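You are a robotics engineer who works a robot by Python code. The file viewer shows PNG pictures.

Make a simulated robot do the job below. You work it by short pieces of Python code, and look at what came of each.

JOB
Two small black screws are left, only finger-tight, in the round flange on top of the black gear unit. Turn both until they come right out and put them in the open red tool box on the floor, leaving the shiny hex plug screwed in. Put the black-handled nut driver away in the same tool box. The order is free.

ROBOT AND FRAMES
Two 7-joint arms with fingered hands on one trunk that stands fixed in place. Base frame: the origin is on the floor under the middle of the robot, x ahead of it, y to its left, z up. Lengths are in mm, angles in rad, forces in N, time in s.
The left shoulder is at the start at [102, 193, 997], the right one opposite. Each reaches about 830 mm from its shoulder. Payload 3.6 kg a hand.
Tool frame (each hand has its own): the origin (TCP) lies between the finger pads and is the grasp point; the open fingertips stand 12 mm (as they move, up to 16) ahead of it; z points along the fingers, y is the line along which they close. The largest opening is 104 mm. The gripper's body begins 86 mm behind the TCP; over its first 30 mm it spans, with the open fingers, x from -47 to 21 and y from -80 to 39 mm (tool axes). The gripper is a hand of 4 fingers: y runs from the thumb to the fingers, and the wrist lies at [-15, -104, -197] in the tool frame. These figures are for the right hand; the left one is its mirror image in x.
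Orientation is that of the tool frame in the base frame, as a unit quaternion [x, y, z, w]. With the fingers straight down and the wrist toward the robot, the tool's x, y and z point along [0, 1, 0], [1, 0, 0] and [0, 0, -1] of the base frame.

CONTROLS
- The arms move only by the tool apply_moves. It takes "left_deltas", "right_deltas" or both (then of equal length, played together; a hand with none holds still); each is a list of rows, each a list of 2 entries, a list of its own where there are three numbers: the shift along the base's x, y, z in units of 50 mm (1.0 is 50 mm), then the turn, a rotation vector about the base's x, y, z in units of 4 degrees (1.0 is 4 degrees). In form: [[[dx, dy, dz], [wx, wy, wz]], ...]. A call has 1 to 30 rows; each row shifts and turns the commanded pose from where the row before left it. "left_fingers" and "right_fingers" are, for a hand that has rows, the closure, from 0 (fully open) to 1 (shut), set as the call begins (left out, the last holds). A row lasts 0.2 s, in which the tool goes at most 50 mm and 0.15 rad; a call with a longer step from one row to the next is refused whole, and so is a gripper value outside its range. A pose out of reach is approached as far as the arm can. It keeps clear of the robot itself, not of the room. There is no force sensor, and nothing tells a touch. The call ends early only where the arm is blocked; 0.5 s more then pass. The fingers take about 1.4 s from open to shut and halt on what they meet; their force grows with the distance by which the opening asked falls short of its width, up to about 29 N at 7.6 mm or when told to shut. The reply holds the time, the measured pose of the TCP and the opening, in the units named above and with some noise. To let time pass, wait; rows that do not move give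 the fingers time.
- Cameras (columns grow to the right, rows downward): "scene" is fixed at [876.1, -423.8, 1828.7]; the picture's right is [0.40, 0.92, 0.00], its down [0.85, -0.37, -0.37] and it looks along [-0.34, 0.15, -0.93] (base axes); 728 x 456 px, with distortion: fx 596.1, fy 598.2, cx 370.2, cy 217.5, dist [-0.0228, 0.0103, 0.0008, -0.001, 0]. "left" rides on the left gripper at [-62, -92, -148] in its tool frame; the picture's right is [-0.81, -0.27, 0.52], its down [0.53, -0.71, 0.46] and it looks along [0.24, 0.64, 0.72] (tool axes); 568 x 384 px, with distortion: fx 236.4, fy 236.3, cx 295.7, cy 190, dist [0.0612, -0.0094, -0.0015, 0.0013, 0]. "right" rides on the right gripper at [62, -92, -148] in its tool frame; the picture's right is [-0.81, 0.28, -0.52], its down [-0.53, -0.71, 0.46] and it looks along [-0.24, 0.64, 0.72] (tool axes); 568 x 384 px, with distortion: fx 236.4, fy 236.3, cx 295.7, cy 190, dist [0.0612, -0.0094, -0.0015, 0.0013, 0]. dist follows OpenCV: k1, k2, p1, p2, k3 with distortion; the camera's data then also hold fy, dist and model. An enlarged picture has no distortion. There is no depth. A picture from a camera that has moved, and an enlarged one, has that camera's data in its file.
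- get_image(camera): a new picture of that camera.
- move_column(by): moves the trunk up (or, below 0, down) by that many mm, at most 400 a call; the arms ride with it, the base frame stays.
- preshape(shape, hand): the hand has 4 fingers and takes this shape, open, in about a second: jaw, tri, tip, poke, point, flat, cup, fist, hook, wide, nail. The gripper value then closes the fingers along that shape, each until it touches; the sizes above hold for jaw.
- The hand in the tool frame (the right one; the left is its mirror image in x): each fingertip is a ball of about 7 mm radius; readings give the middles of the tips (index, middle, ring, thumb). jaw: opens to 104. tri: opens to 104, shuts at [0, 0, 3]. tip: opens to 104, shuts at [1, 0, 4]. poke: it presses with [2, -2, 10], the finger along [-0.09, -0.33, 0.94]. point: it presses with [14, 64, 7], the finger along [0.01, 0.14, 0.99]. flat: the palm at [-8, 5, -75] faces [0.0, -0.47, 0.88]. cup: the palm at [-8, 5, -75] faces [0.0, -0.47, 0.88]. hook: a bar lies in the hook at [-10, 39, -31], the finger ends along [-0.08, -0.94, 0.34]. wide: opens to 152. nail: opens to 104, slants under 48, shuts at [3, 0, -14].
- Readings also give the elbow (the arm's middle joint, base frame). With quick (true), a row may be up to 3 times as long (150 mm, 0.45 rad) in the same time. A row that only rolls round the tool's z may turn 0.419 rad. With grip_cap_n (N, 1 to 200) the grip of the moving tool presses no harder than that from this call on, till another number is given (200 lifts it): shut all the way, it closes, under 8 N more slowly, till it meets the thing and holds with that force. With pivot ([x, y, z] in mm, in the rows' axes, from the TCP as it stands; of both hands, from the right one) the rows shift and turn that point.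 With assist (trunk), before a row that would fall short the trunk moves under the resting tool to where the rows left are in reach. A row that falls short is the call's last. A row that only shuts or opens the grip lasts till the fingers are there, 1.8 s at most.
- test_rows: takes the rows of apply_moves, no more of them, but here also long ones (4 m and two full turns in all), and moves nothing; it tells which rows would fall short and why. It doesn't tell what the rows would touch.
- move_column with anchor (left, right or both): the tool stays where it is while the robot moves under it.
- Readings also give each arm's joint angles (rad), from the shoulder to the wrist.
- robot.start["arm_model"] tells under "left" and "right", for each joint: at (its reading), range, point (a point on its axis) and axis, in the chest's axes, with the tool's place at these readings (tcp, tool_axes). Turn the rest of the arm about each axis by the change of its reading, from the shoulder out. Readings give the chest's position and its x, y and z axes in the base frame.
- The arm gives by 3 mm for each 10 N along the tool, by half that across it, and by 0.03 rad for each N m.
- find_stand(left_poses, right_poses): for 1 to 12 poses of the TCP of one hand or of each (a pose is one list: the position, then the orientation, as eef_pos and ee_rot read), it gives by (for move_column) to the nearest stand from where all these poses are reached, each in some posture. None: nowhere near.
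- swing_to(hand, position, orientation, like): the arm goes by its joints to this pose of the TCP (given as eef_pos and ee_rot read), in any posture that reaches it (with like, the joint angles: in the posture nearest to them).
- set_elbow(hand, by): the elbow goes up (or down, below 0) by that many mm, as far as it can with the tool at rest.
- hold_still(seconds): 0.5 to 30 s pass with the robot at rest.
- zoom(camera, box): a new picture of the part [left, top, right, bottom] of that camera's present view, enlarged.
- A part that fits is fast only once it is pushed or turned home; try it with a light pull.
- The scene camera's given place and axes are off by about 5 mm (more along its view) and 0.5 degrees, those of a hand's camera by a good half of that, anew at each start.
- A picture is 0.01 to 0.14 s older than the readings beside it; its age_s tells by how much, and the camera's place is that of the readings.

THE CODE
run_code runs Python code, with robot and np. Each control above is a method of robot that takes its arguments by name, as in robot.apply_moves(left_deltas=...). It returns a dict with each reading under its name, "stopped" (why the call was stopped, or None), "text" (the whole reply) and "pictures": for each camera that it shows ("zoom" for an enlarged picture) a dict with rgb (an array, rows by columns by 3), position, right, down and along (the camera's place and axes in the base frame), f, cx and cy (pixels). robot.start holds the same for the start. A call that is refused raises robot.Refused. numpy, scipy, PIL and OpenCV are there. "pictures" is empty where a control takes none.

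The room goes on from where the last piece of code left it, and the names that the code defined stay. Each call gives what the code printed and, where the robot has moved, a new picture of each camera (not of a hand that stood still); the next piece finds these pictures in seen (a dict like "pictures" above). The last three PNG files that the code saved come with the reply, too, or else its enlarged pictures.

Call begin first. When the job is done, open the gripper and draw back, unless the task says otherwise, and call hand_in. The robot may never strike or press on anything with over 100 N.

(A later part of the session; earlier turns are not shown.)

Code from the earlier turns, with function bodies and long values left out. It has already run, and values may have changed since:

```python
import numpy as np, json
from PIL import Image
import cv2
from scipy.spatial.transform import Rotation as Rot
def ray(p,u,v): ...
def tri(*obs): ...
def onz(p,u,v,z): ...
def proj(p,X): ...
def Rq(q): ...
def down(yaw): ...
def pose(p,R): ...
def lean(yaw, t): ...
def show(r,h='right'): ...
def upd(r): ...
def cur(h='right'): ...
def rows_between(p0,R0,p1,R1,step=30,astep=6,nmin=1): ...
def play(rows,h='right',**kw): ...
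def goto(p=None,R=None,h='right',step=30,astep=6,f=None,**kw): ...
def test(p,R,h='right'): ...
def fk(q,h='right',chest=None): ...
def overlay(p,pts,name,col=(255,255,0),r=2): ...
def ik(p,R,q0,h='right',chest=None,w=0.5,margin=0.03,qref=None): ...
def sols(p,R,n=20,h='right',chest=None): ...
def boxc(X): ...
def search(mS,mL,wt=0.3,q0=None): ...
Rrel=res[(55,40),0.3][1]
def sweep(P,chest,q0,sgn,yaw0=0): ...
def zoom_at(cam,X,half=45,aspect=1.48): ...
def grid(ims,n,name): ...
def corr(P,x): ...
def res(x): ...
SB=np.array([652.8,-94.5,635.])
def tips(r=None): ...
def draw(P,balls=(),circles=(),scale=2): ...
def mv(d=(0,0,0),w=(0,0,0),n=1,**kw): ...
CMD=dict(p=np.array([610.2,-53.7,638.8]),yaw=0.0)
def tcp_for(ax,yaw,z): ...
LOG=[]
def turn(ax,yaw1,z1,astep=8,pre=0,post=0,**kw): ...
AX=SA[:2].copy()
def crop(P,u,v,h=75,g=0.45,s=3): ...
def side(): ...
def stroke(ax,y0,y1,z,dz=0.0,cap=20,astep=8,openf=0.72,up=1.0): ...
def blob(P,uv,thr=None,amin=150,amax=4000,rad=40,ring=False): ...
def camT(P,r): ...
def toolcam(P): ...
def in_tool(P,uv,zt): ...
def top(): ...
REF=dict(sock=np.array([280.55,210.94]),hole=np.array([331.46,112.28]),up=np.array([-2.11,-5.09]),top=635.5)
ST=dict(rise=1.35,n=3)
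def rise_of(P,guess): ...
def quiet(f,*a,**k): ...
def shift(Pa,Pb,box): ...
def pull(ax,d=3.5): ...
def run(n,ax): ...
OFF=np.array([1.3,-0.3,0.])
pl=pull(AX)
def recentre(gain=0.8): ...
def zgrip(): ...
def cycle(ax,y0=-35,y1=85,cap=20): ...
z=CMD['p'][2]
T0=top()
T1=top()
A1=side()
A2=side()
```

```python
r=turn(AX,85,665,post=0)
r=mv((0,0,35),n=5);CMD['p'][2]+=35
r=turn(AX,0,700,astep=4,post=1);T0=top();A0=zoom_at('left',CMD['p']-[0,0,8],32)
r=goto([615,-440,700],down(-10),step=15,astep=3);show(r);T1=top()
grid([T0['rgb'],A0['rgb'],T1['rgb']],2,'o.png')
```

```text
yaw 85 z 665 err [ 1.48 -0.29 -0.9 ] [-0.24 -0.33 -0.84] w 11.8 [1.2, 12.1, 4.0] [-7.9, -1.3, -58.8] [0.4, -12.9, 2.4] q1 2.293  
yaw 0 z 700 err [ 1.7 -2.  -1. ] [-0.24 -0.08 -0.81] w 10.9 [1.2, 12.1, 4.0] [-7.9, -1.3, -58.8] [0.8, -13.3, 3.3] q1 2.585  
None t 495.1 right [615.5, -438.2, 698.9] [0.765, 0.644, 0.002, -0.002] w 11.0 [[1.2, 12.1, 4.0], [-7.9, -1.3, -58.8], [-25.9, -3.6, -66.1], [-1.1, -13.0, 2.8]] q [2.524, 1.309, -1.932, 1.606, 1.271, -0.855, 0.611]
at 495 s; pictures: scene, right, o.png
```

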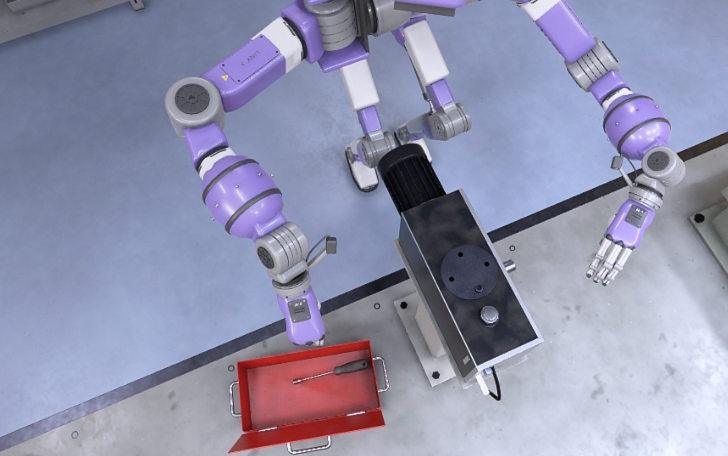

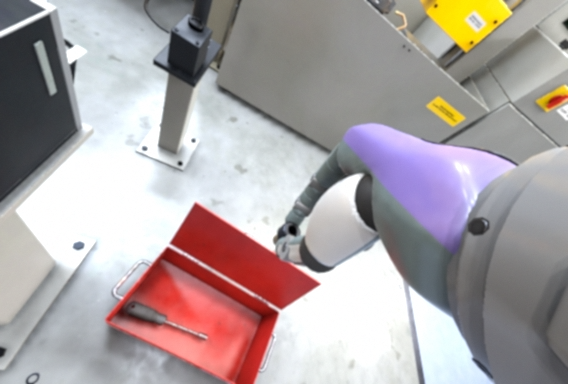

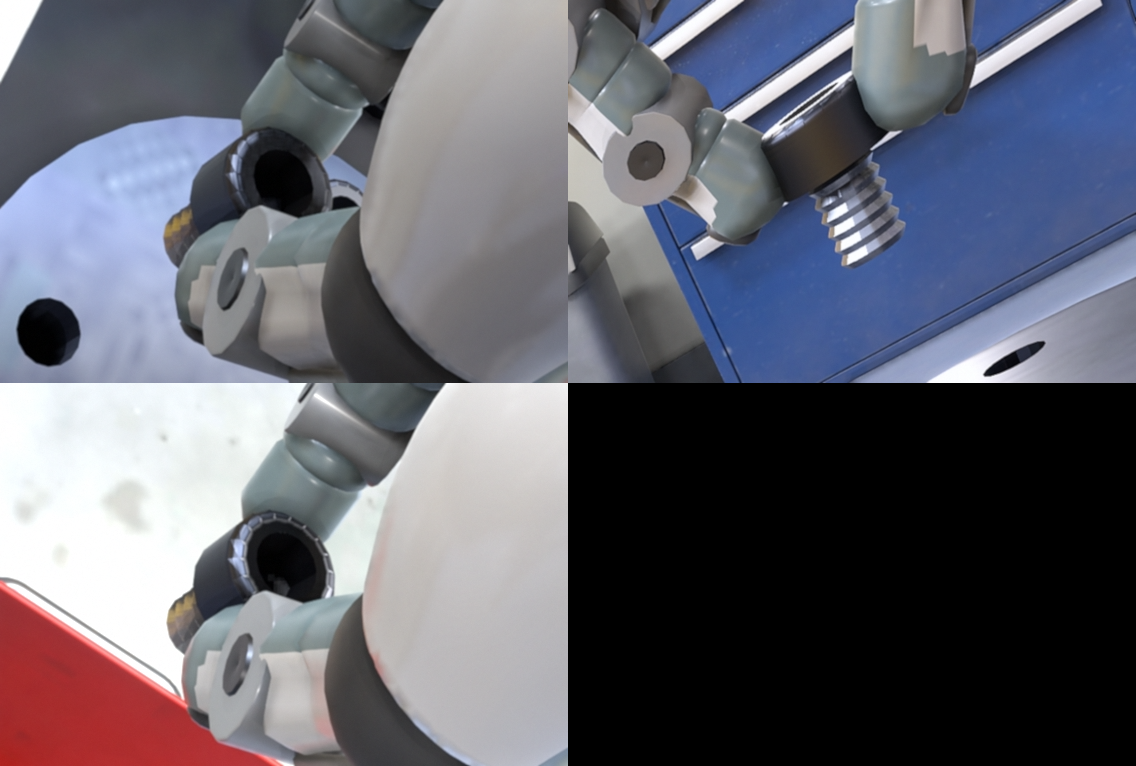

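```python
r=upd(robot.move_column(by=-155,anchor='left'));show(r);show(r,'left');print(r['trunk travel left (down, up)'],r['right_elbow'],r['left_elbow'])
Rs=Rot.from_rotvec([0,0,-8],degrees=True)*Rrel
for p in ([630,-400,118],[630,-400,125],[640,-400,130],[620,-400,112]):
    print(p,boxc(p),test(p,Rs).split('\n')[0])
```

```text
None t 498.0 right [615.4, -437.9, 543.9] [0.765, 0.644, 0.0, -0.004] w 11.5 [[1.2, 12.1, 4.0], [-7.9, -1.3, -58.8], [-25.9, -3.6, -66.1], [0.1, -12.2, 2.8]] q [1.71, 1.417, -0.897, 1.765, 1.147, -1.021, 0.578]
None t 498.0 left [697.9, 162.4, 642.5] [0.925, 0.291, 0.073, 0.231] w 103.7 [[-5.9, 58.3, 3.4], [11.4, 59.1, 4.2], [28.0, 60.5, -0.4], [-0.3, -58.8, 2.5]] q [1.649, 0.705, -0.363, 1.602, 1.524, -1.162, -0.55]
[0.0, 536.0] [226.4, -496.6, 743.5] [357.3, 387.6, 624.5]
[630, -400, 118] [115.29 -21.28 118.  ] right hand would fall short: row 9 (row 9: the arm is stretched; short by 9.0 mm and 0.0 rad; no clear posture reaches the last pose from here; with assist the robot looks for a place from which the rows are in reach)
[630, -400, 125] [115.29 -21.28 125.  ] every row is in reach
[640, -400, 130] [117.69 -11.57 130.  ] every row is in reach
[620, -400, 112] [112.89 -30.99 112.  ] right hand would fall short: row 9 (row 9: the arm is stretched; short by 8.0 mm and 0.0 rad; no clear posture reaches the last pose from here; with assist the robot looks for a place from which the rows are in reach)
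at 498 s; pictures: scene, right
```

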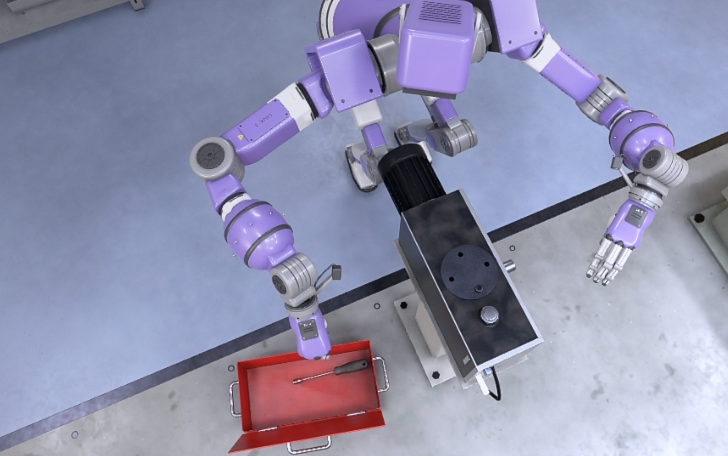

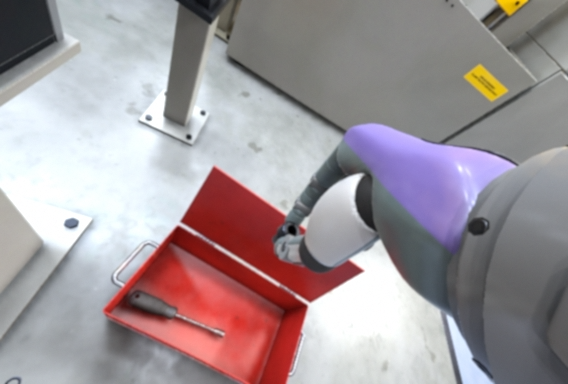

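```python
r=goto([630,-410,300],Rs,step=18,astep=3);show(r)
r=goto([632,-402,170],Rs,step=14,astep=3);show(r)
r=goto([632,-400,127],Rs,step=7,astep=3);show(r);print(r['right_elbow'],[l for l in r['text'].split('\n') if 'short' in l])
T1=top();Pz=robot.zoom(camera='scene',box=[220,300,400,440])['pictures']['zoom']
```

```text
None t 501.2 right [629.7, -408.0, 299.7] [0.822, 0.562, 0.0, 0.093] w 11.5 [[1.2, 12.1, 4.0], [-7.9, -1.3, -58.8], [-25.9, -3.6, -66.1], [0.1, -12.2, 2.8]] q [1.29, 0.988, -0.967, 1.485, 0.148, -0.813, 1.288]
None t 503.7 right [630.1, -403.2, 171.0] [0.822, 0.562, 0.003, 0.095] w 11.5 [[1.2, 12.1, 4.0], [-7.9, -1.3, -58.8], [-25.9, -3.6, -66.1], [0.1, -12.2, 2.8]] q [1.262, 0.628, -0.934, 0.859, -0.194, -0.473, 1.44]
None t 505.6 right [633.3, -400.4, 126.3] [0.821, 0.563, 0.003, 0.091] w 11.5 [[1.2, 12.1, 4.0], [-7.9, -1.3, -58.8], [-25.9, -3.6, -66.1], [0.1, -12.2, 2.8]] q [1.395, 0.335, -0.792, 0.215, -0.923, -0.159, 1.967]
[342.0, -274.5, 530.9] []
at 506 s; pictures: scene, right, 641_zoom.png, 642_zoom.png
```

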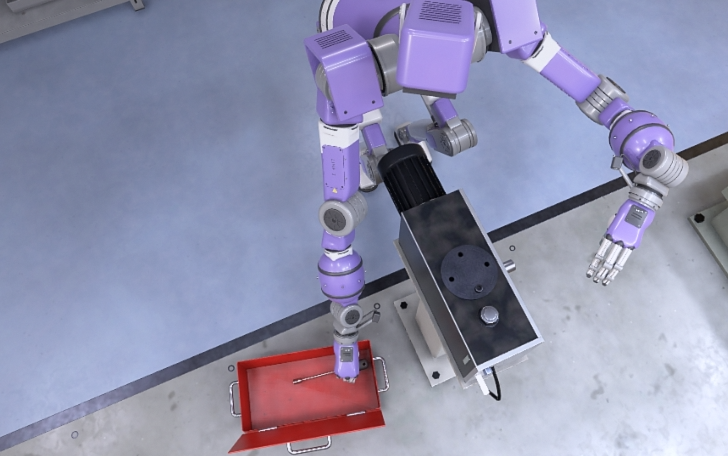

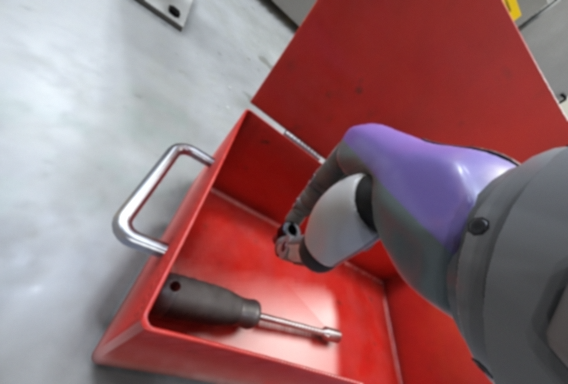

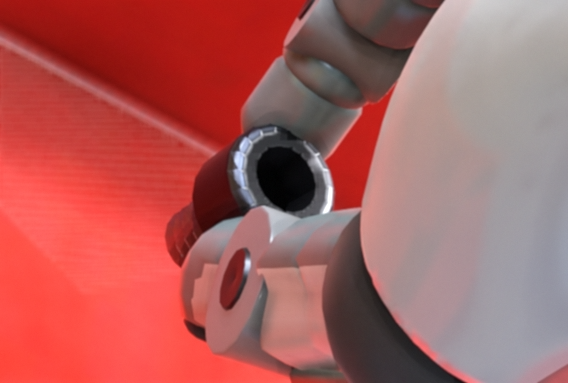

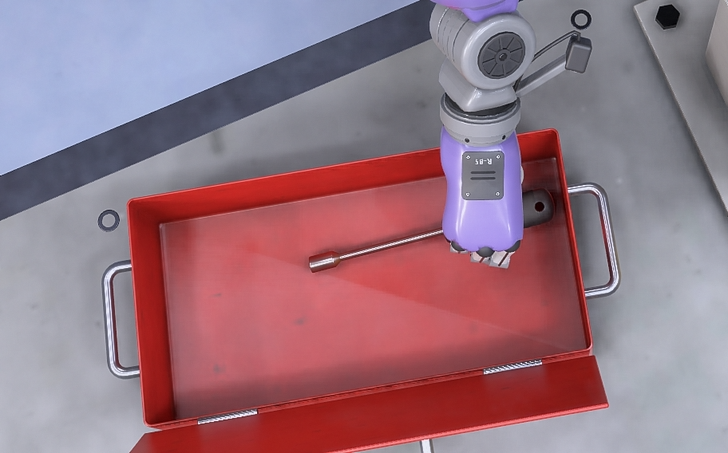

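```python
r=mv(n=3,right_fingers=0.72);show(r)
r=upd(robot.hold_still(seconds=1.5))
r=goto([628,-404,175],Rs,step=12);show(r)
r=goto([590,-425,340],Rs,step=25);show(r)
Pz=robot.zoom(camera='scene',box=[220,300,400,440])['pictures']['zoom']
```

```text
None t 507.8 right [633.3, -400.4, 126.3] [0.821, 0.563, 0.002, 0.092] w 28.8 [[-0.5, 22.4, 3.0], [-8.6, -4.1, -47.4], [-25.1, -7.4, -55.9], [0.2, -22.2, 2.9]] q [1.395, 0.335, -0.792, 0.215, -0.922, -0.161, 1.963]
None t 510.6 right [628.8, -403.2, 175.0] [0.822, 0.562, 0.004, 0.095] w 28.8 [[-0.5, 22.4, 3.0], [-8.6, -4.1, -47.4], [-25.1, -7.4, -55.9], [0.2, -22.2, 2.9]] q [1.206, 0.627, -0.815, 0.911, -0.18, -0.487, 1.335]
None t 512.4 right [589.1, -425.8, 340.1] [0.821, 0.563, 0.002, 0.093] w 28.8 [[-0.5, 22.4, 3.0], [-8.6, -4.1, -47.4], [-25.1, -7.4, -55.9], [0.2, -22.2, 2.9]] q [1.073, 1.145, -0.747, 1.724, 0.19, -0.869, 1.264]
at 512 s; pictures: scene, right, 648_zoom.png
```

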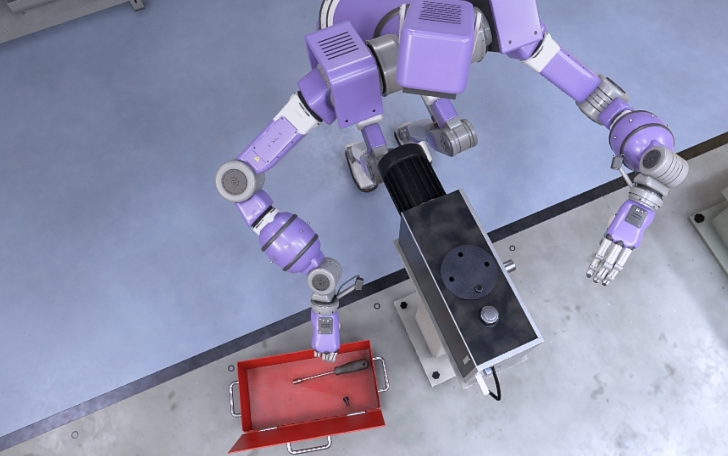

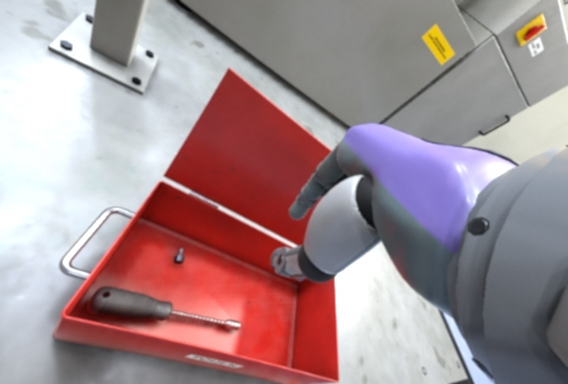

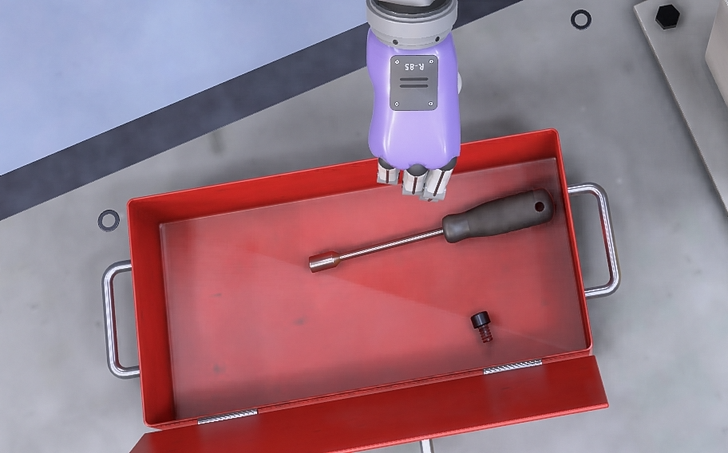

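```python
r=goto([580,-420,650],down(0),step=30);show(r)
r=upd(robot.move_column(by=100,anchor='left'));show(r);show(r,'left');print(r['right_elbow'])
r=goto([620,-300,750],down(30),step=25);show(r)
print(test([652.8,-94.5,690],down(45)))
r=goto([652.8,-94.5,695],down(45),step=20);show(r);print(r['right_elbow'])
Pp=zoom_at('right',[680,-98,640],60)
Pl=zoom_at('left',[675,-98,650],45)
```

```text
None t 515.0 right [580.4, -421.8, 651.0] [0.706, 0.708, -0.004, 0.001] w 28.8 [[-0.5, 22.4, 3.0], [-8.6, -4.1, -47.4], [-25.1, -7.4, -55.9], [0.2, -22.2, 2.9]] q [1.515, 1.471, -0.384, 1.871, 1.363, -1.278, 0.347]
None t 517.0 right [580.7, -421.5, 749.8] [0.707, 0.708, -0.005, 0.001] w 28.8 [[-0.5, 22.4, 3.0], [-8.6, -4.1, -47.4], [-25.1, -7.4, -55.9], [0.2, -22.2, 2.9]] q [1.536, 1.234, -0.234, 1.777, 1.213, -1.525, 0.267]
None t 517.0 left [697.6, 161.8, 639.7] [0.926, 0.291, 0.072, 0.23] w 103.7 [[-5.9, 58.3, 3.4], [11.4, 59.1, 4.2], [28.0, 60.5, -0.4], [-0.3, -58.8, 2.5]] q [1.508, 0.632, -0.384, 1.443, 1.532, -1.065, -0.775]
[238.4, -487.8, 796.8]
None t 518.6 right [618.8, -297.1, 749.7] [0.499, 0.867, 0.003, -0.002] w 28.8 [[-0.5, 22.4, 3.0], [-8.6, -4.1, -47.4], [-25.1, -7.4, -55.9], [0.2, -22.2, 2.9]] q [1.768, 0.934, -0.393, 1.696, 1.293, -1.607, -0.066]
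every row is in reach
right fingertips at the last pose, as now bent (base frame): [[669.0, -81.0, 687.0], [657.0, -105.0, 739.0], [666.0, -119.0, 747.0], [638.0, -112.0, 688.0]]
None t 521.1 right [654.7, -95.9, 695.1] [0.385, 0.923, -0.004, -0.002] w 28.8 [[-0.5, 22.4, 3.0], [-8.6, -4.1, -47.4], [-25.1, -7.4, -55.9], [0.2, -22.2, 2.9]] q [1.848, 0.51, -0.66, 1.639, 1.087, -1.541, -0.017]
[394.3, -328.3, 742.7]
at 521 s; pictures: scene, right, 656_zoom.png, 658_zoom.png
```

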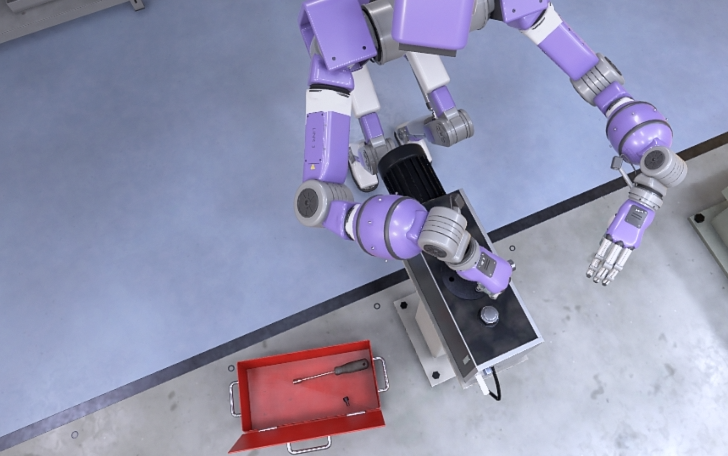

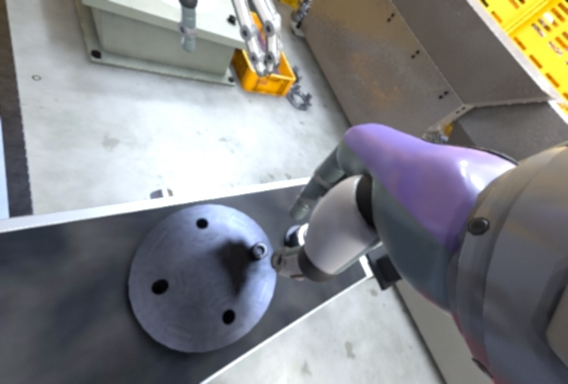

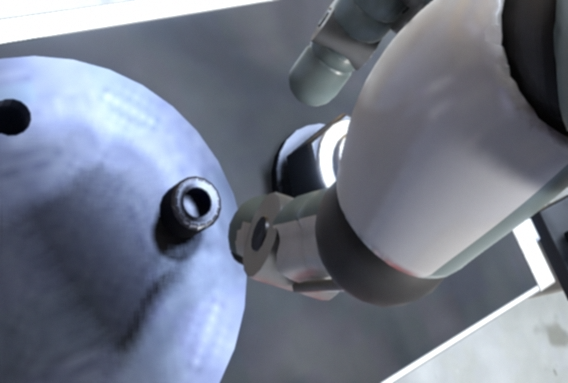

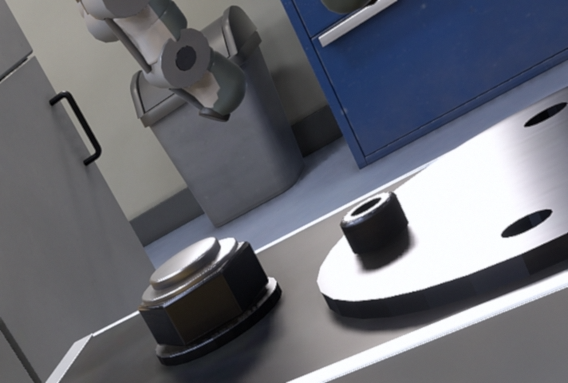

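```python
r=upd(robot.set_elbow(hand='right',by=110));show(r);print(r['right_elbow'])
BX=SB[:2].copy()
p,R=cur();yaw=45+(R*down(45).inv()).as_rotvec(degrees=True)[2]
r=goto(tcp_for(BX,45,680),down(45),step=8)
CMD['p']=tcp_for(BX,45,680);CMD['yaw']=45.
n0=len(LOG)
for y in (80,120,80,35):
    r=turn(BX,y,680,post=2);print('   ',r['right_joint angles'],r['right_elbow'])
E=np.array([l[2] for l in LOG[n0:]]).mean(0);EA=np.array([l[3] for l in LOG[n0:]]).mean(0);print(E,EA)
CMD['p']+=E
r=mv(w=-EA)
r=turn(BX,45,664,post=0);r=turn(BX,45,652,post=1)
pic=robot.get_image(camera='left')['pictures']['left'];u,v=proj(pic,SB+[3,0,3]);BOXL=[int(u-47),int(v-32),int(u+47),int(v+32)]
S0=side();T0=top();grid([S0['rgb'],T0['rgb']],2,'o.png')
```

```text
None t 522.6 right [654.7, -95.9, 694.7] [0.385, 0.923, -0.003, -0.001] w 28.8 [[-0.5, 22.4, 3.0], [-8.6, -4.1, -47.4], [-25.1, -7.4, -55.9], [0.2, -22.2, 2.9]] q [2.292, 0.742, -1.377, 1.639, 1.459, -1.087, 0.12]
[388.3, -382.6, 850.9]
yaw 80 z 680 err [-1.33 -0.37  0.3 ] [ 0.33 -0.14  0.24] w 28.8 [-0.5, 22.4, 3.0] [-8.6, -4.1, -47.4] [0.2, -22.2, 2.9] q1 2.224  
    [2.224, 0.63, -1.276, 1.323, 1.852, -1.265, -0.768] [408.9, -351.7, 830.0]
yaw 120 z 680 err [ 0.12 -0.31  0.2 ] [0.3  0.2  0.38] w 28.8 [-0.5, 22.4, 3.0] [-8.6, -4.1, -47.4] [0.2, -22.2, 2.9] q1 2.272  
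    [2.272, 0.314, -1.251, 0.745, 1.957, -1.758, -1.593] [444.2, -261.9, 847.1]
yaw 80 z 680 err [-0.73 -0.07  1.9 ] [ 0.21 -0.25 -0.1 ] w 28.8 [-0.5, 22.4, 3.0] [-8.6, -4.1, -47.4] [0.2, -22.2, 2.9] q1 2.224  
    [2.224, 0.628, -1.29, 1.321, 1.85, -1.253, -0.766] [408.0, -354.1, 834.7]
yaw 35 z 680 err [-1.09 -1.21  1.2 ] [-0.   -0.26  0.08] w 28.8 [-0.5, 22.4, 3.0] [-8.6, -4.1, -47.4] [0.2, -22.2, 2.9] q1 2.3  
    [2.3, 0.757, -1.433, 1.721, 1.306, -1.066, 0.396] [389.0, -385.6, 847.5]
[-0.76 -0.49  0.9 ] [ 0.21 -0.11  0.15]
yaw 45 z 664 err [-0.93  0.51 -0.8 ] [ 0.06 -0.15 -0.13] w 28.8 [-0.5, 22.4, 3.0] [-8.6, -4.1, -47.4] [0.2, -22.2, 2.9] q1 2.272  
yaw 45 z 652 err [ 0.07  1.11 -1.  ] [-0.04 -0.11 -0.18] w 28.8 [-0.5, 22.4, 3.0] [-8.6, -4.1, -47.4] [0.2, -22.2, 2.9] q1 2.248
at 531 s; pictures: scene, right, o.png
```

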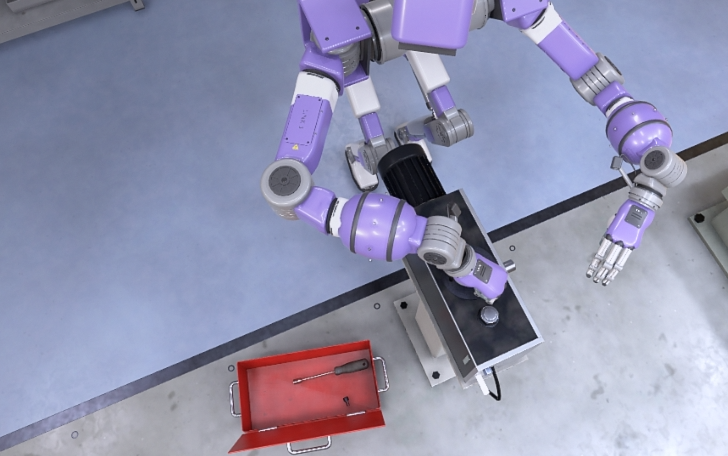

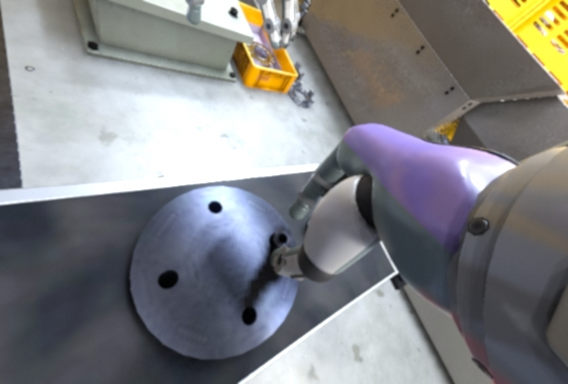

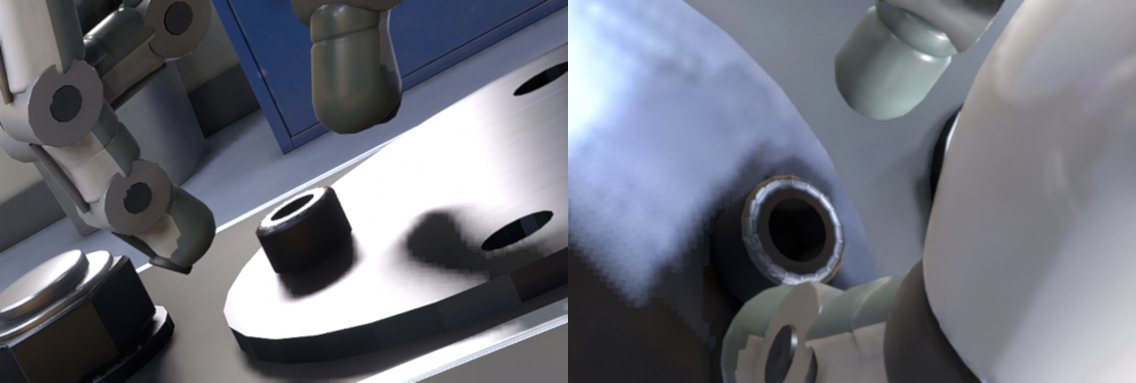

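```python
REF=dict(top=635.5,smin=150,hmin=400)
REF['sock']=blob(S0,(293,208),rad=14,amin=150,amax=1200)[1];REF['hole']=blob(S0,(517,231),rad=14,amin=400)[1]
REF['up']=proj(S0,SB+[0,0,1])-proj(S0,SB);print(REF)
ST=dict(rise=0.0,n=0)
P,e=recentre();print(e)
r=turn(BX,45,644,post=1);P,e=recentre();print(e)
r=turn(BX,45,639.3,post=1);S1=side();T1=top()
r=turn(BX,35,639.3,post=1);S2=side();T2=top()
print(rise_of(S1,0),rise_of(S2,0))
grid([S1['rgb'],T1['rgb'],S2['rgb'],T2['rgb']],2,'o.png')
Pz=robot.zoom(camera='scene',box=[440,250,540,340])
Image.fromarray(Pz['pictures']['zoom']['rgb']).save('o2.png')
```

```text
{'top': 635.5, 'smin': 150, 'hmin': 400, 'sock': array([291.79, 206.9 ]), 'hole': array([515.36, 231.21]), 'up': array([-1.95, -4.15])}
[-0.79 -0.43]
yaw 45 z 644 err [-1.03  0.21 -0.1 ] [ 0.06 -0.15 -0.18] w 28.8 [-0.5, 22.4, 3.0] [-8.6, -4.1, -47.4] [0.2, -22.2, 2.9] q1 2.232  
[-0.78  0.32]
yaw 45 z 639.3 err [ 1.17 -1.09  0.3 ] [-0.04 -0.11 -0.28] w 28.8 [-0.5, 22.4, 3.0] [-8.6, -4.1, -47.4] [0.2, -22.2, 2.9] q1 2.224  
yaw 35 z 639.3 err [ 1.21 -1.11  0.7 ] [ 0.05 -0.15 -0.03] w 28.8 [-0.5, 22.4, 3.0] [-8.6, -4.1, -47.4] [0.2, -22.2, 2.9] q1 2.229  
(-0.10307473179408966, 0.04833886031903857) (-0.2294548359402849, -0.11085285321313045)
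at 533 s; pictures: scene, right, o.png, o2.png
```

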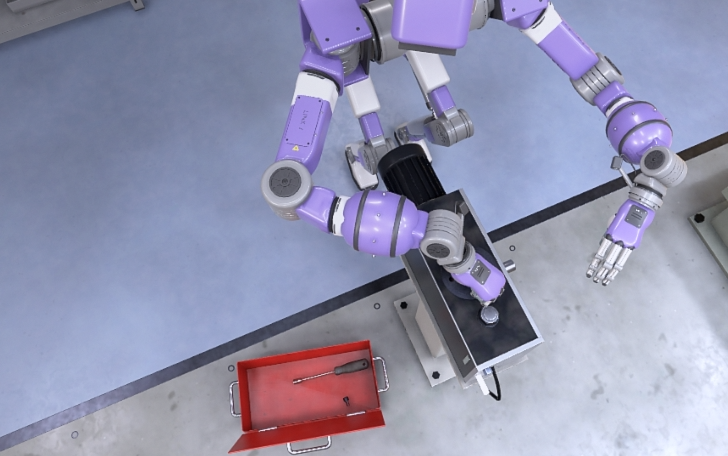

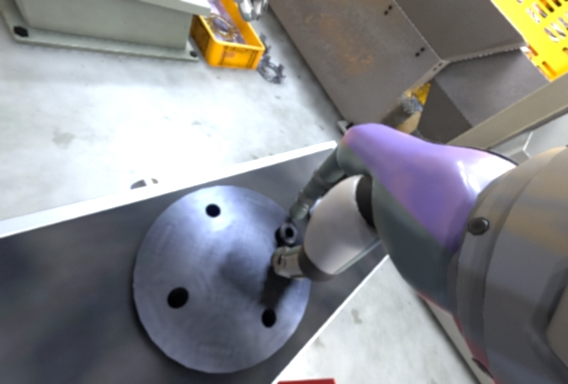

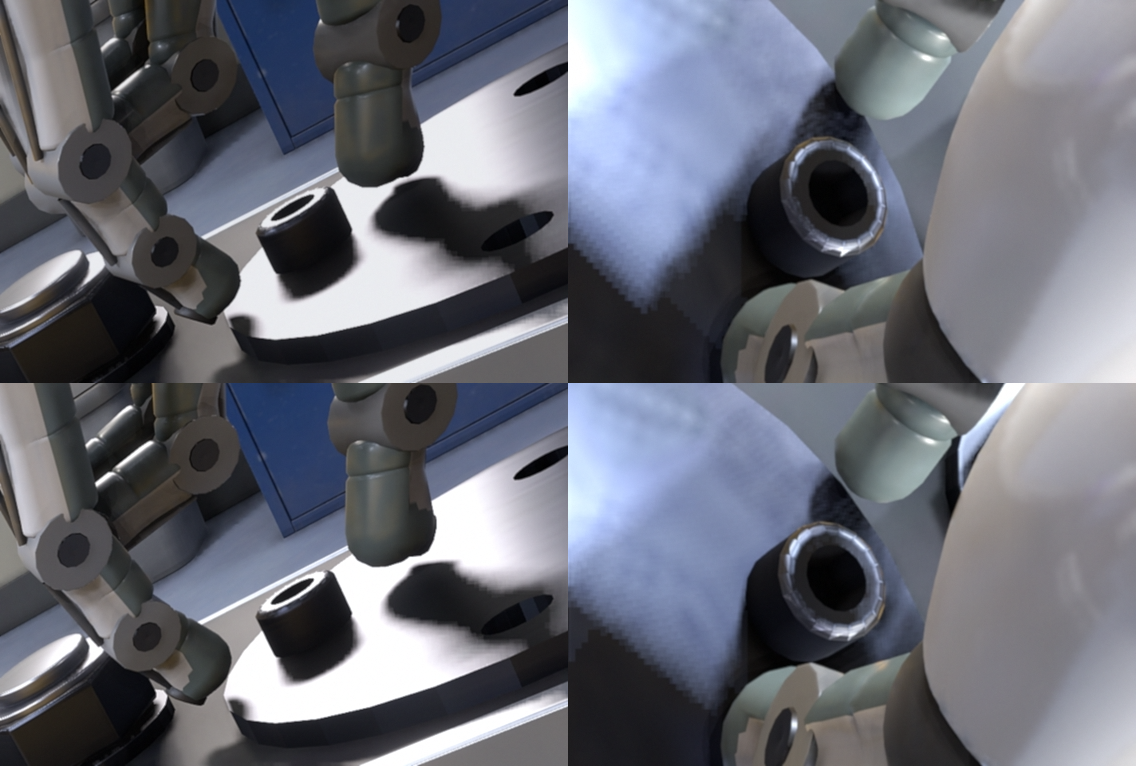

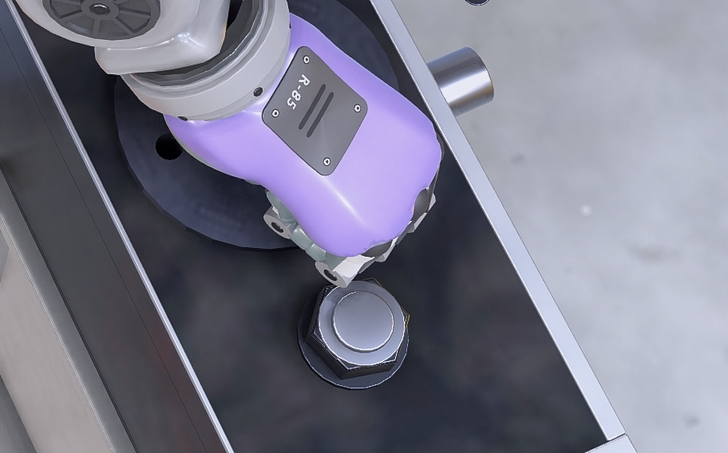

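```python
CMD['p'][2]+=0.5
P,e=recentre();print(e)
r=turn(BX,35,638.9,post=1)
r=turn(BX,35,638.9,post=4,right_fingers=1.0,grip_cap_n=20);S1=side();T1=top()
for y in (45,55,65,80,100,120):
    r=turn(BX,y,638.9,astep=4,post=1)
    if abs(r['right_fingertips'][3][0])>6.5: break
S2=side();T2=top()
y=CMD['yaw'];r=turn(BX,y,639.5,post=3,right_fingers=0.72);r=turn(BX,35,639.5,post=1);S3=side();T3=top();print(rise_of(S3,0.3))
grid([S1['rgb'],T1['rgb'],S2['rgb'],T2['rgb'],S3['rgb'],T3['rgb']],2,'o.png')
```

```text
[ 0.68 -0.33]
yaw 35 z 638.9 err [ 1.31 -0.51 -0.8 ] [ 0.05 -0.15 -0.03] w 28.9 [-0.5, 22.4, 3.0] [-8.6, -4.1, -47.4] [0.2, -22.2, 2.9] q1 2.227  
yaw 35 z 638.9 err [ 0.91 -0.91 -0.9 ] [ 0.05 -0.15 -0.03] w 15.6 [0.1, 12.9, 2.6] [-9.5, -3.7, -52.0] [-0.8, -12.9, 2.9] q1 2.227  
yaw 45 z 638.9 err [ 1.27 -0.79 -0.5 ] [-0.09 -0.21 -0.03] w 12.3 [1.0, 11.6, 2.8] [-8.6, -1.8, -57.2] [1.2, -13.2, 3.3] q1 2.232  
yaw 55 z 638.9 err [ 0.76 -0.8  -0.8 ] [-0.32 -0.26 -0.38] w 12.6 [1.0, 11.6, 2.8] [-8.0, -2.1, -59.0] [1.3, -11.8, 3.4] q1 2.21  
yaw 65 z 638.9 err [ 1.2  -1.32 -0.7 ] [-0.32 -0.4  -0.18] w 12.4 [1.0, 11.6, 2.8] [-8.0, -2.1, -59.0] [3.3, -11.8, 2.5] q1 2.187  
yaw 80 z 638.9 err [ 1.17 -1.07 -0.7 ] [ 0.08 -0.35 -0.44] w 12.5 [1.0, 11.6, 2.8] [-8.0, -2.1, -59.0] [1.5, -12.7, 2.9] q1 2.178  
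yaw 100 z 638.9 err [-0.63 -2.32 -0.8 ] [ 0.38 -0.43 -0.48] w 12.9 [1.0, 11.6, 2.8] [-8.0, -2.1, -59.0] [0.7, -13.3, 2.2] q1 2.176  
yaw 120 z 638.9 err [-0.68 -2.51 -0.8 ] [ 0.36 -0.02 -0.82] w 12.9 [0.8, 11.1, 3.1] [-8.0, -2.1, -59.0] [0.2, -13.6, 1.8] q1 2.215  
yaw 120 z 639.5 err [ 1.32 -0.81 -1.8 ] [ 0.33  0.09 -0.34] w 31.0 [-0.1, 21.1, 3.6] [-9.5, -3.8, -47.1] [0.6, -23.1, 3.4] q1 2.217  
yaw 35 z 639.5 err [ 0.91 -0.71 -1.  ] [ 0.1  -0.31 -0.18] w 27.4 [-0.1, 21.1, 3.6] [-9.5, -3.8, -47.1] [0.5, -22.0, 3.0] q1 2.255  
(0.012502951619162862, -0.06155255676514422)
at 548 s; pictures: scene, o.png
```

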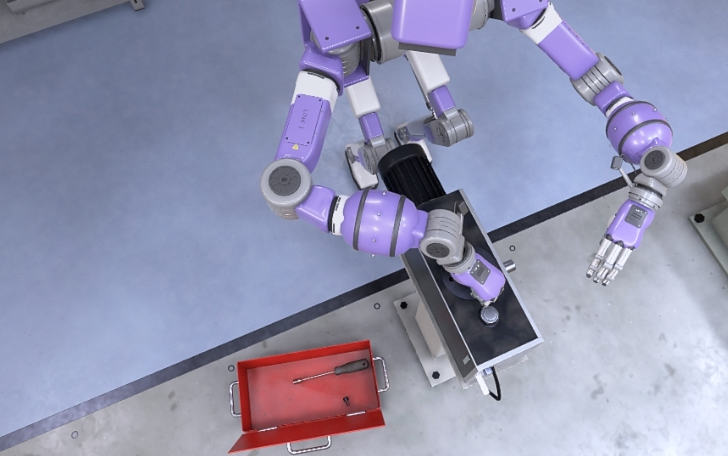

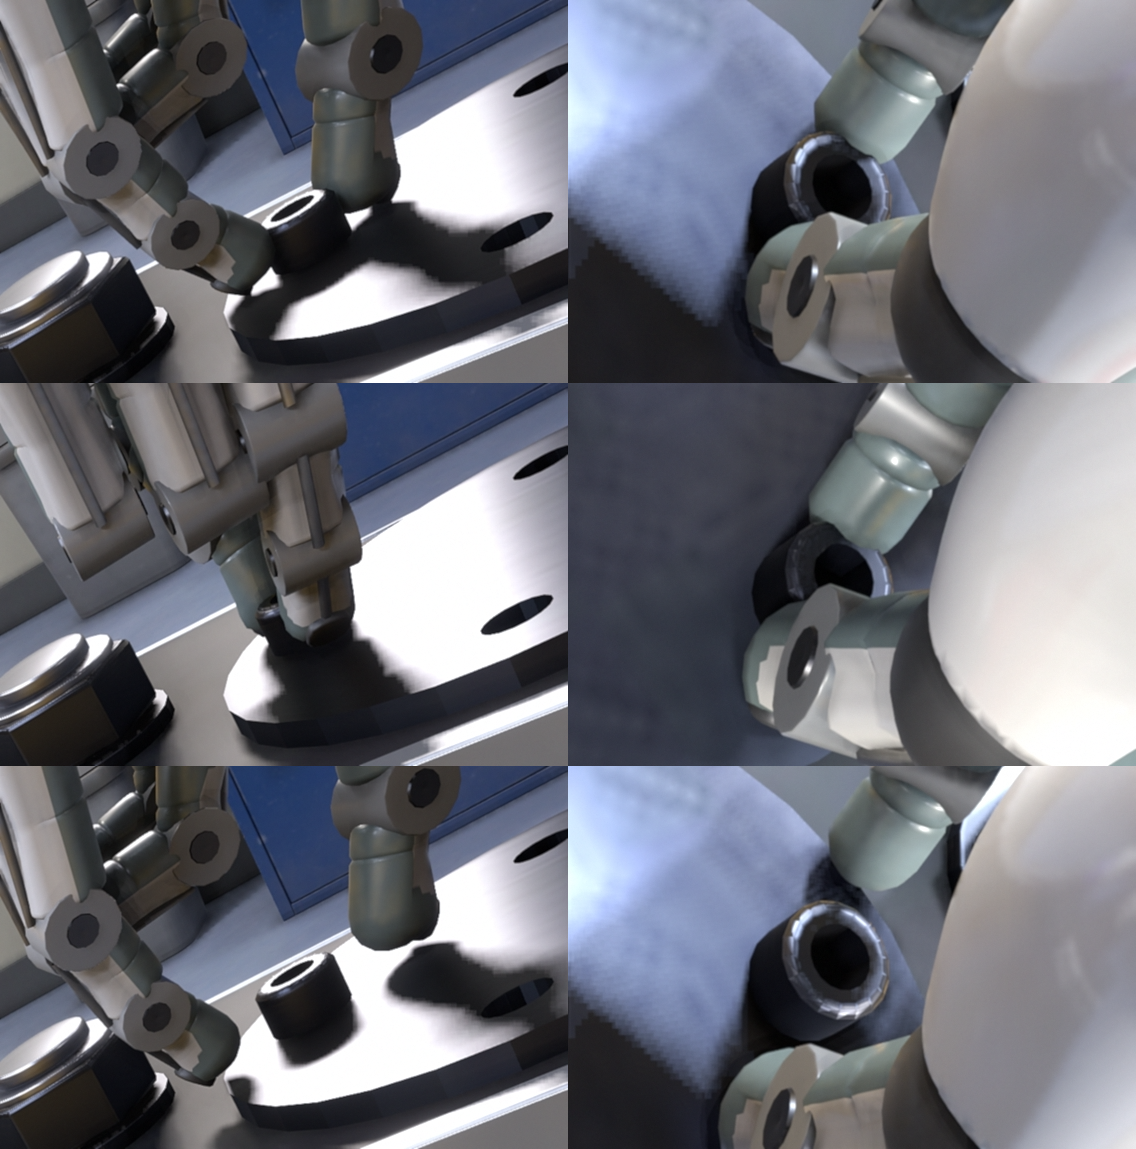

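```python
def subshift(Pa,Pb,box):
    a=cv2.cvtColor(Pa['rgb'],cv2.COLOR_RGB2GRAY);b=cv2.cvtColor(Pb['rgb'],cv2.COLOR_RGB2GRAY)
    l,t,rr,bb=box;m=cv2.matchTemplate(b,a[t:bb,l:rr],cv2.TM_CCOEFF_NORMED);_,mx,_,(x,y)=cv2.minMaxLoc(m)
    def sp(a,b,c): return 0.5*(a-c)/(a-2*b+c)
    dx=sp(*m[y,x-1:x+2]) if 0<x<m.shape[1]-1 else 0;dy=sp(*m[y-1:y+2,x]) if 0<y<m.shape[0]-1 else 0
    return np.array([x+dx-l,y+dy-t]),mx
SREF=S0
def rise_of(P,guess):
    sh,mx=subshift(SREF,P,(15,285,90,365))
    if mx<0.8 or np.abs(sh).max()>10: sh=np.zeros(2)
    b=blob(P,REF['sock']+sh+REF['up']*guess,rad=12,amin=120,amax=900)
    if b is None: return None
    d=b[1]-sh-REF['sock'];u=REF['up']
    return float(d@u/(u@u)),float((u[0]*d[1]-u[1]*d[0])/(u@u))
print(rise_of(S3,0.3))
REF['fbox']=(262,95,360,215)
def zgrip(): return max(REF['top']+3.6,REF['top']+ST['rise'])
def cycle(ax,y0=35,y1=120,cap=20):
    z=zgrip();n0=len(LOG)
    P,e=recentre()
    quiet(turn,ax,y0,z,post=1)
    r0=quiet(turn,ax,y0,z,post=4,right_fingers=1.0,grip_cap_n=cap)
    th=[];ok=True
    for y,a in ((y0+20,4),(y0+45,5),(y1,5)):
        r1=quiet(turn,ax,y,z+1.3*(y-y0)/360,astep=a,post=2 if y==y1 else 0);th.append(r1['right_fingertips'][3][0])
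        if abs(th[-1])>6.5: ok=False;break
    ST['n']+=1
    msg=f"{ST['n']} centre {e} w {r0['right_grip_width']} {r1['right_grip_width']} thumb {th}"
    if ok and ST['rise']>2.5:
        pl=pull(ax);ST['pull']=pl;msg+=f" pull {pl[0]:.1f} ({pl[1]:.2f}) dz {pl[2]:.1f}"
        if pl[0]>ST.get('thr',2.3): print(msg,'FREE?');return True
        quiet(turn,ax,CMD['yaw'],z+0.5,post=0)
    quiet(turn,ax,CMD['yaw'],z+0.5,post=3,right_fingers=0.72)
    quiet(turn,ax,y0,z+0.5,post=2)
    Ps=side();m=rise_of(Ps,ST['rise']+0.3);ST['Ps']=Ps;ST['P']=P
    if m: ST['rise']=m[0]
    ez=np.mean([l[2][2] for l in LOG[n0:] if l[4]>22]);CMD['p'][2]+=0.5*ez
    print(msg,'rise',m and np.round(m,2),'ez',round(ez,2))
    return False
def run(n,ax):
    hist=[ST['rise']]
    for k in range(n):
        if cycle(ax): return True
        hist.append(ST['rise'])
        if len(hist)>2 and hist[-1]-hist[-3]<0.2: print('no progress');break
    return False
free=run(6,BX)
grid([ST['P']['rgb'],ST['Ps']['rgb']],2,'o.png')
```

```text
(0.2941486331613858, 0.32738165244394934)
1 centre [0.37 0.37] w 15.2 12.4 thumb [2.6, 4.7, 2.4] rise [ 0.49 -0.14] ez -1.3
2 centre [-0.1  -0.15] w 14.9 8.4 thumb [2.2, 4.3, 8.8] rise [ 0.44 -0.  ] ez -1.03
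3 centre [ 0.48 -0.4 ] w 9.7 6.6 thumb [3.7, 3.6, 8.7] rise [0.47 0.07] ez -0.5
no progress
at 584 s; pictures: scene, o.png
```

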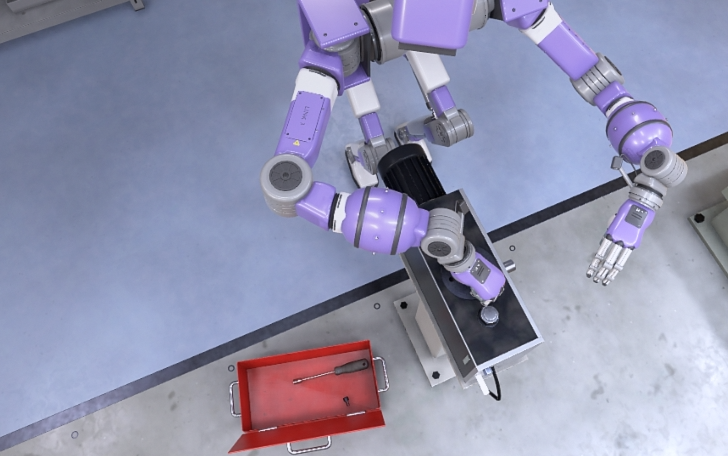

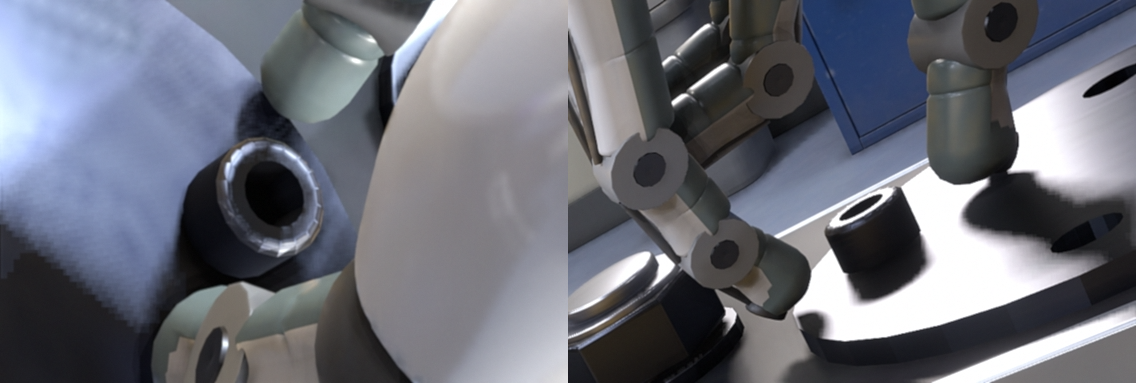

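```python
OFF=np.array([2.3,-0.3,0.])
r=turn(BX,35,639.6,post=1);P,e=recentre();print(e)
r=turn(BX,35,639.3,post=1);Tb=top()
r=turn(BX,35,639.3,post=5,right_fingers=1.0,grip_cap_n=26);ims=[side()['rgb'],top()['rgb']]
for y in (45,55,65,75,85,100):
    r=turn(BX,y,639.3,astep=3,post=1)
    if y in (55,85): ims+=[side()['rgb'],top()['rgb']]
    if abs(r['right_fingertips'][3][0])>6.5: break
y=CMD['yaw'];r=turn(BX,y,639.6,post=3,right_fingers=0.72);r=turn(BX,35,639.6,post=2);S3=side();T3=top();print(rise_of(S3,0.6))
grid(ims,2,'o.png');grid([crop(Tb,268,190),crop(T3,268,190)],2,'o2.png')
```

```text
yaw 35 z 639.6 err [-0.66 -0.29 -0.5 ] [-0.26 -0.25 -0.28] w 29.6 [-0.1, 21.5, 3.7] [-8.0, -4.1, -46.8] [-0.6, -23.2, 3.2] q1 2.342  
[-0.35  1.08]
yaw 35 z 639.3 err [ 0.64 -0.09 -0.5 ] [-0.26 -0.25 -0.28] w 29.6 [-0.1, 21.5, 3.7] [-8.0, -4.1, -46.8] [-0.6, -23.2, 3.2] q1 2.342  
yaw 35 z 639.3 err [ 0.44 -2.19 -0.6 ] [-0.26 -0.25 -0.28] w 9.6 [0.8, 11.9, 3.6] [-8.1, -2.0, -58.1] [-1.2, -12.1, 3.2] q1 2.342  
yaw 45 z 639.3 err [ 2.16 -2.39 -2.  ] [-0.39 -0.34 -0.43] w 9.5 [0.8, 11.9, 3.6] [-8.1, -2.0, -58.1] [1.9, -11.8, 2.6] q1 2.34  
yaw 55 z 639.3 err [ 1.74 -2.83 -0.8 ] [-0.18 -0.18 -0.38] w 9.1 [0.8, 11.5, 3.6] [-8.1, -2.0, -58.1] [2.5, -11.5, 2.8] q1 2.307  
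yaw 65 z 639.3 err [ 0.29 -1.5  -0.1 ] [-0.05 -0.22 -0.41] w 9.5 [0.8, 11.5, 3.6] [-8.1, -2.0, -58.1] [4.1, -11.7, 3.0] q1 2.269  
yaw 75 z 639.3 err [ 0.5  -1.29 -0.8 ] [ 0.23 -0.03 -0.63] w 9.6 [1.0, 10.4, 2.9] [-8.1, -2.0, -58.1] [2.8, -11.1, 3.0] q1 2.248  
yaw 85 z 639.3 err [ 0.68 -0.8  -0.2 ] [ 0.21 -0.47 -0.39] w 9.4 [1.0, 10.4, 2.9] [-8.1, -2.0, -58.1] [1.5, -13.8, 2.3] q1 2.229  
yaw 100 z 639.3 err [ 0.29 -1.09 -0.2 ] [ 0.12 -0.1  -0.48] w 9.4 [1.0, 10.4, 2.9] [-8.1, -2.0, -58.1] [1.6, -12.9, 2.3] q1 2.222  
yaw 100 z 639.6 err [-0.41 -0.59 -1.4 ] [ 0.02 -0.23 -0.24] w 30.7 [0.0, 20.9, 3.8] [-8.6, -3.9, -48.3] [0.6, -23.6, 2.8] q1 2.224  
yaw 35 z 639.6 err [-0.36 -0.79 -0.8 ] [-0.06 -0.36 -0.44] w 30.7 [0.0, 20.9, 3.8] [-9.3, -3.9, -47.3] [0.6, -23.6, 2.8] q1 2.377  
(0.584614110448202, 0.07881108907705105)
at 599 s; pictures: scene, o.png, o2.png
```

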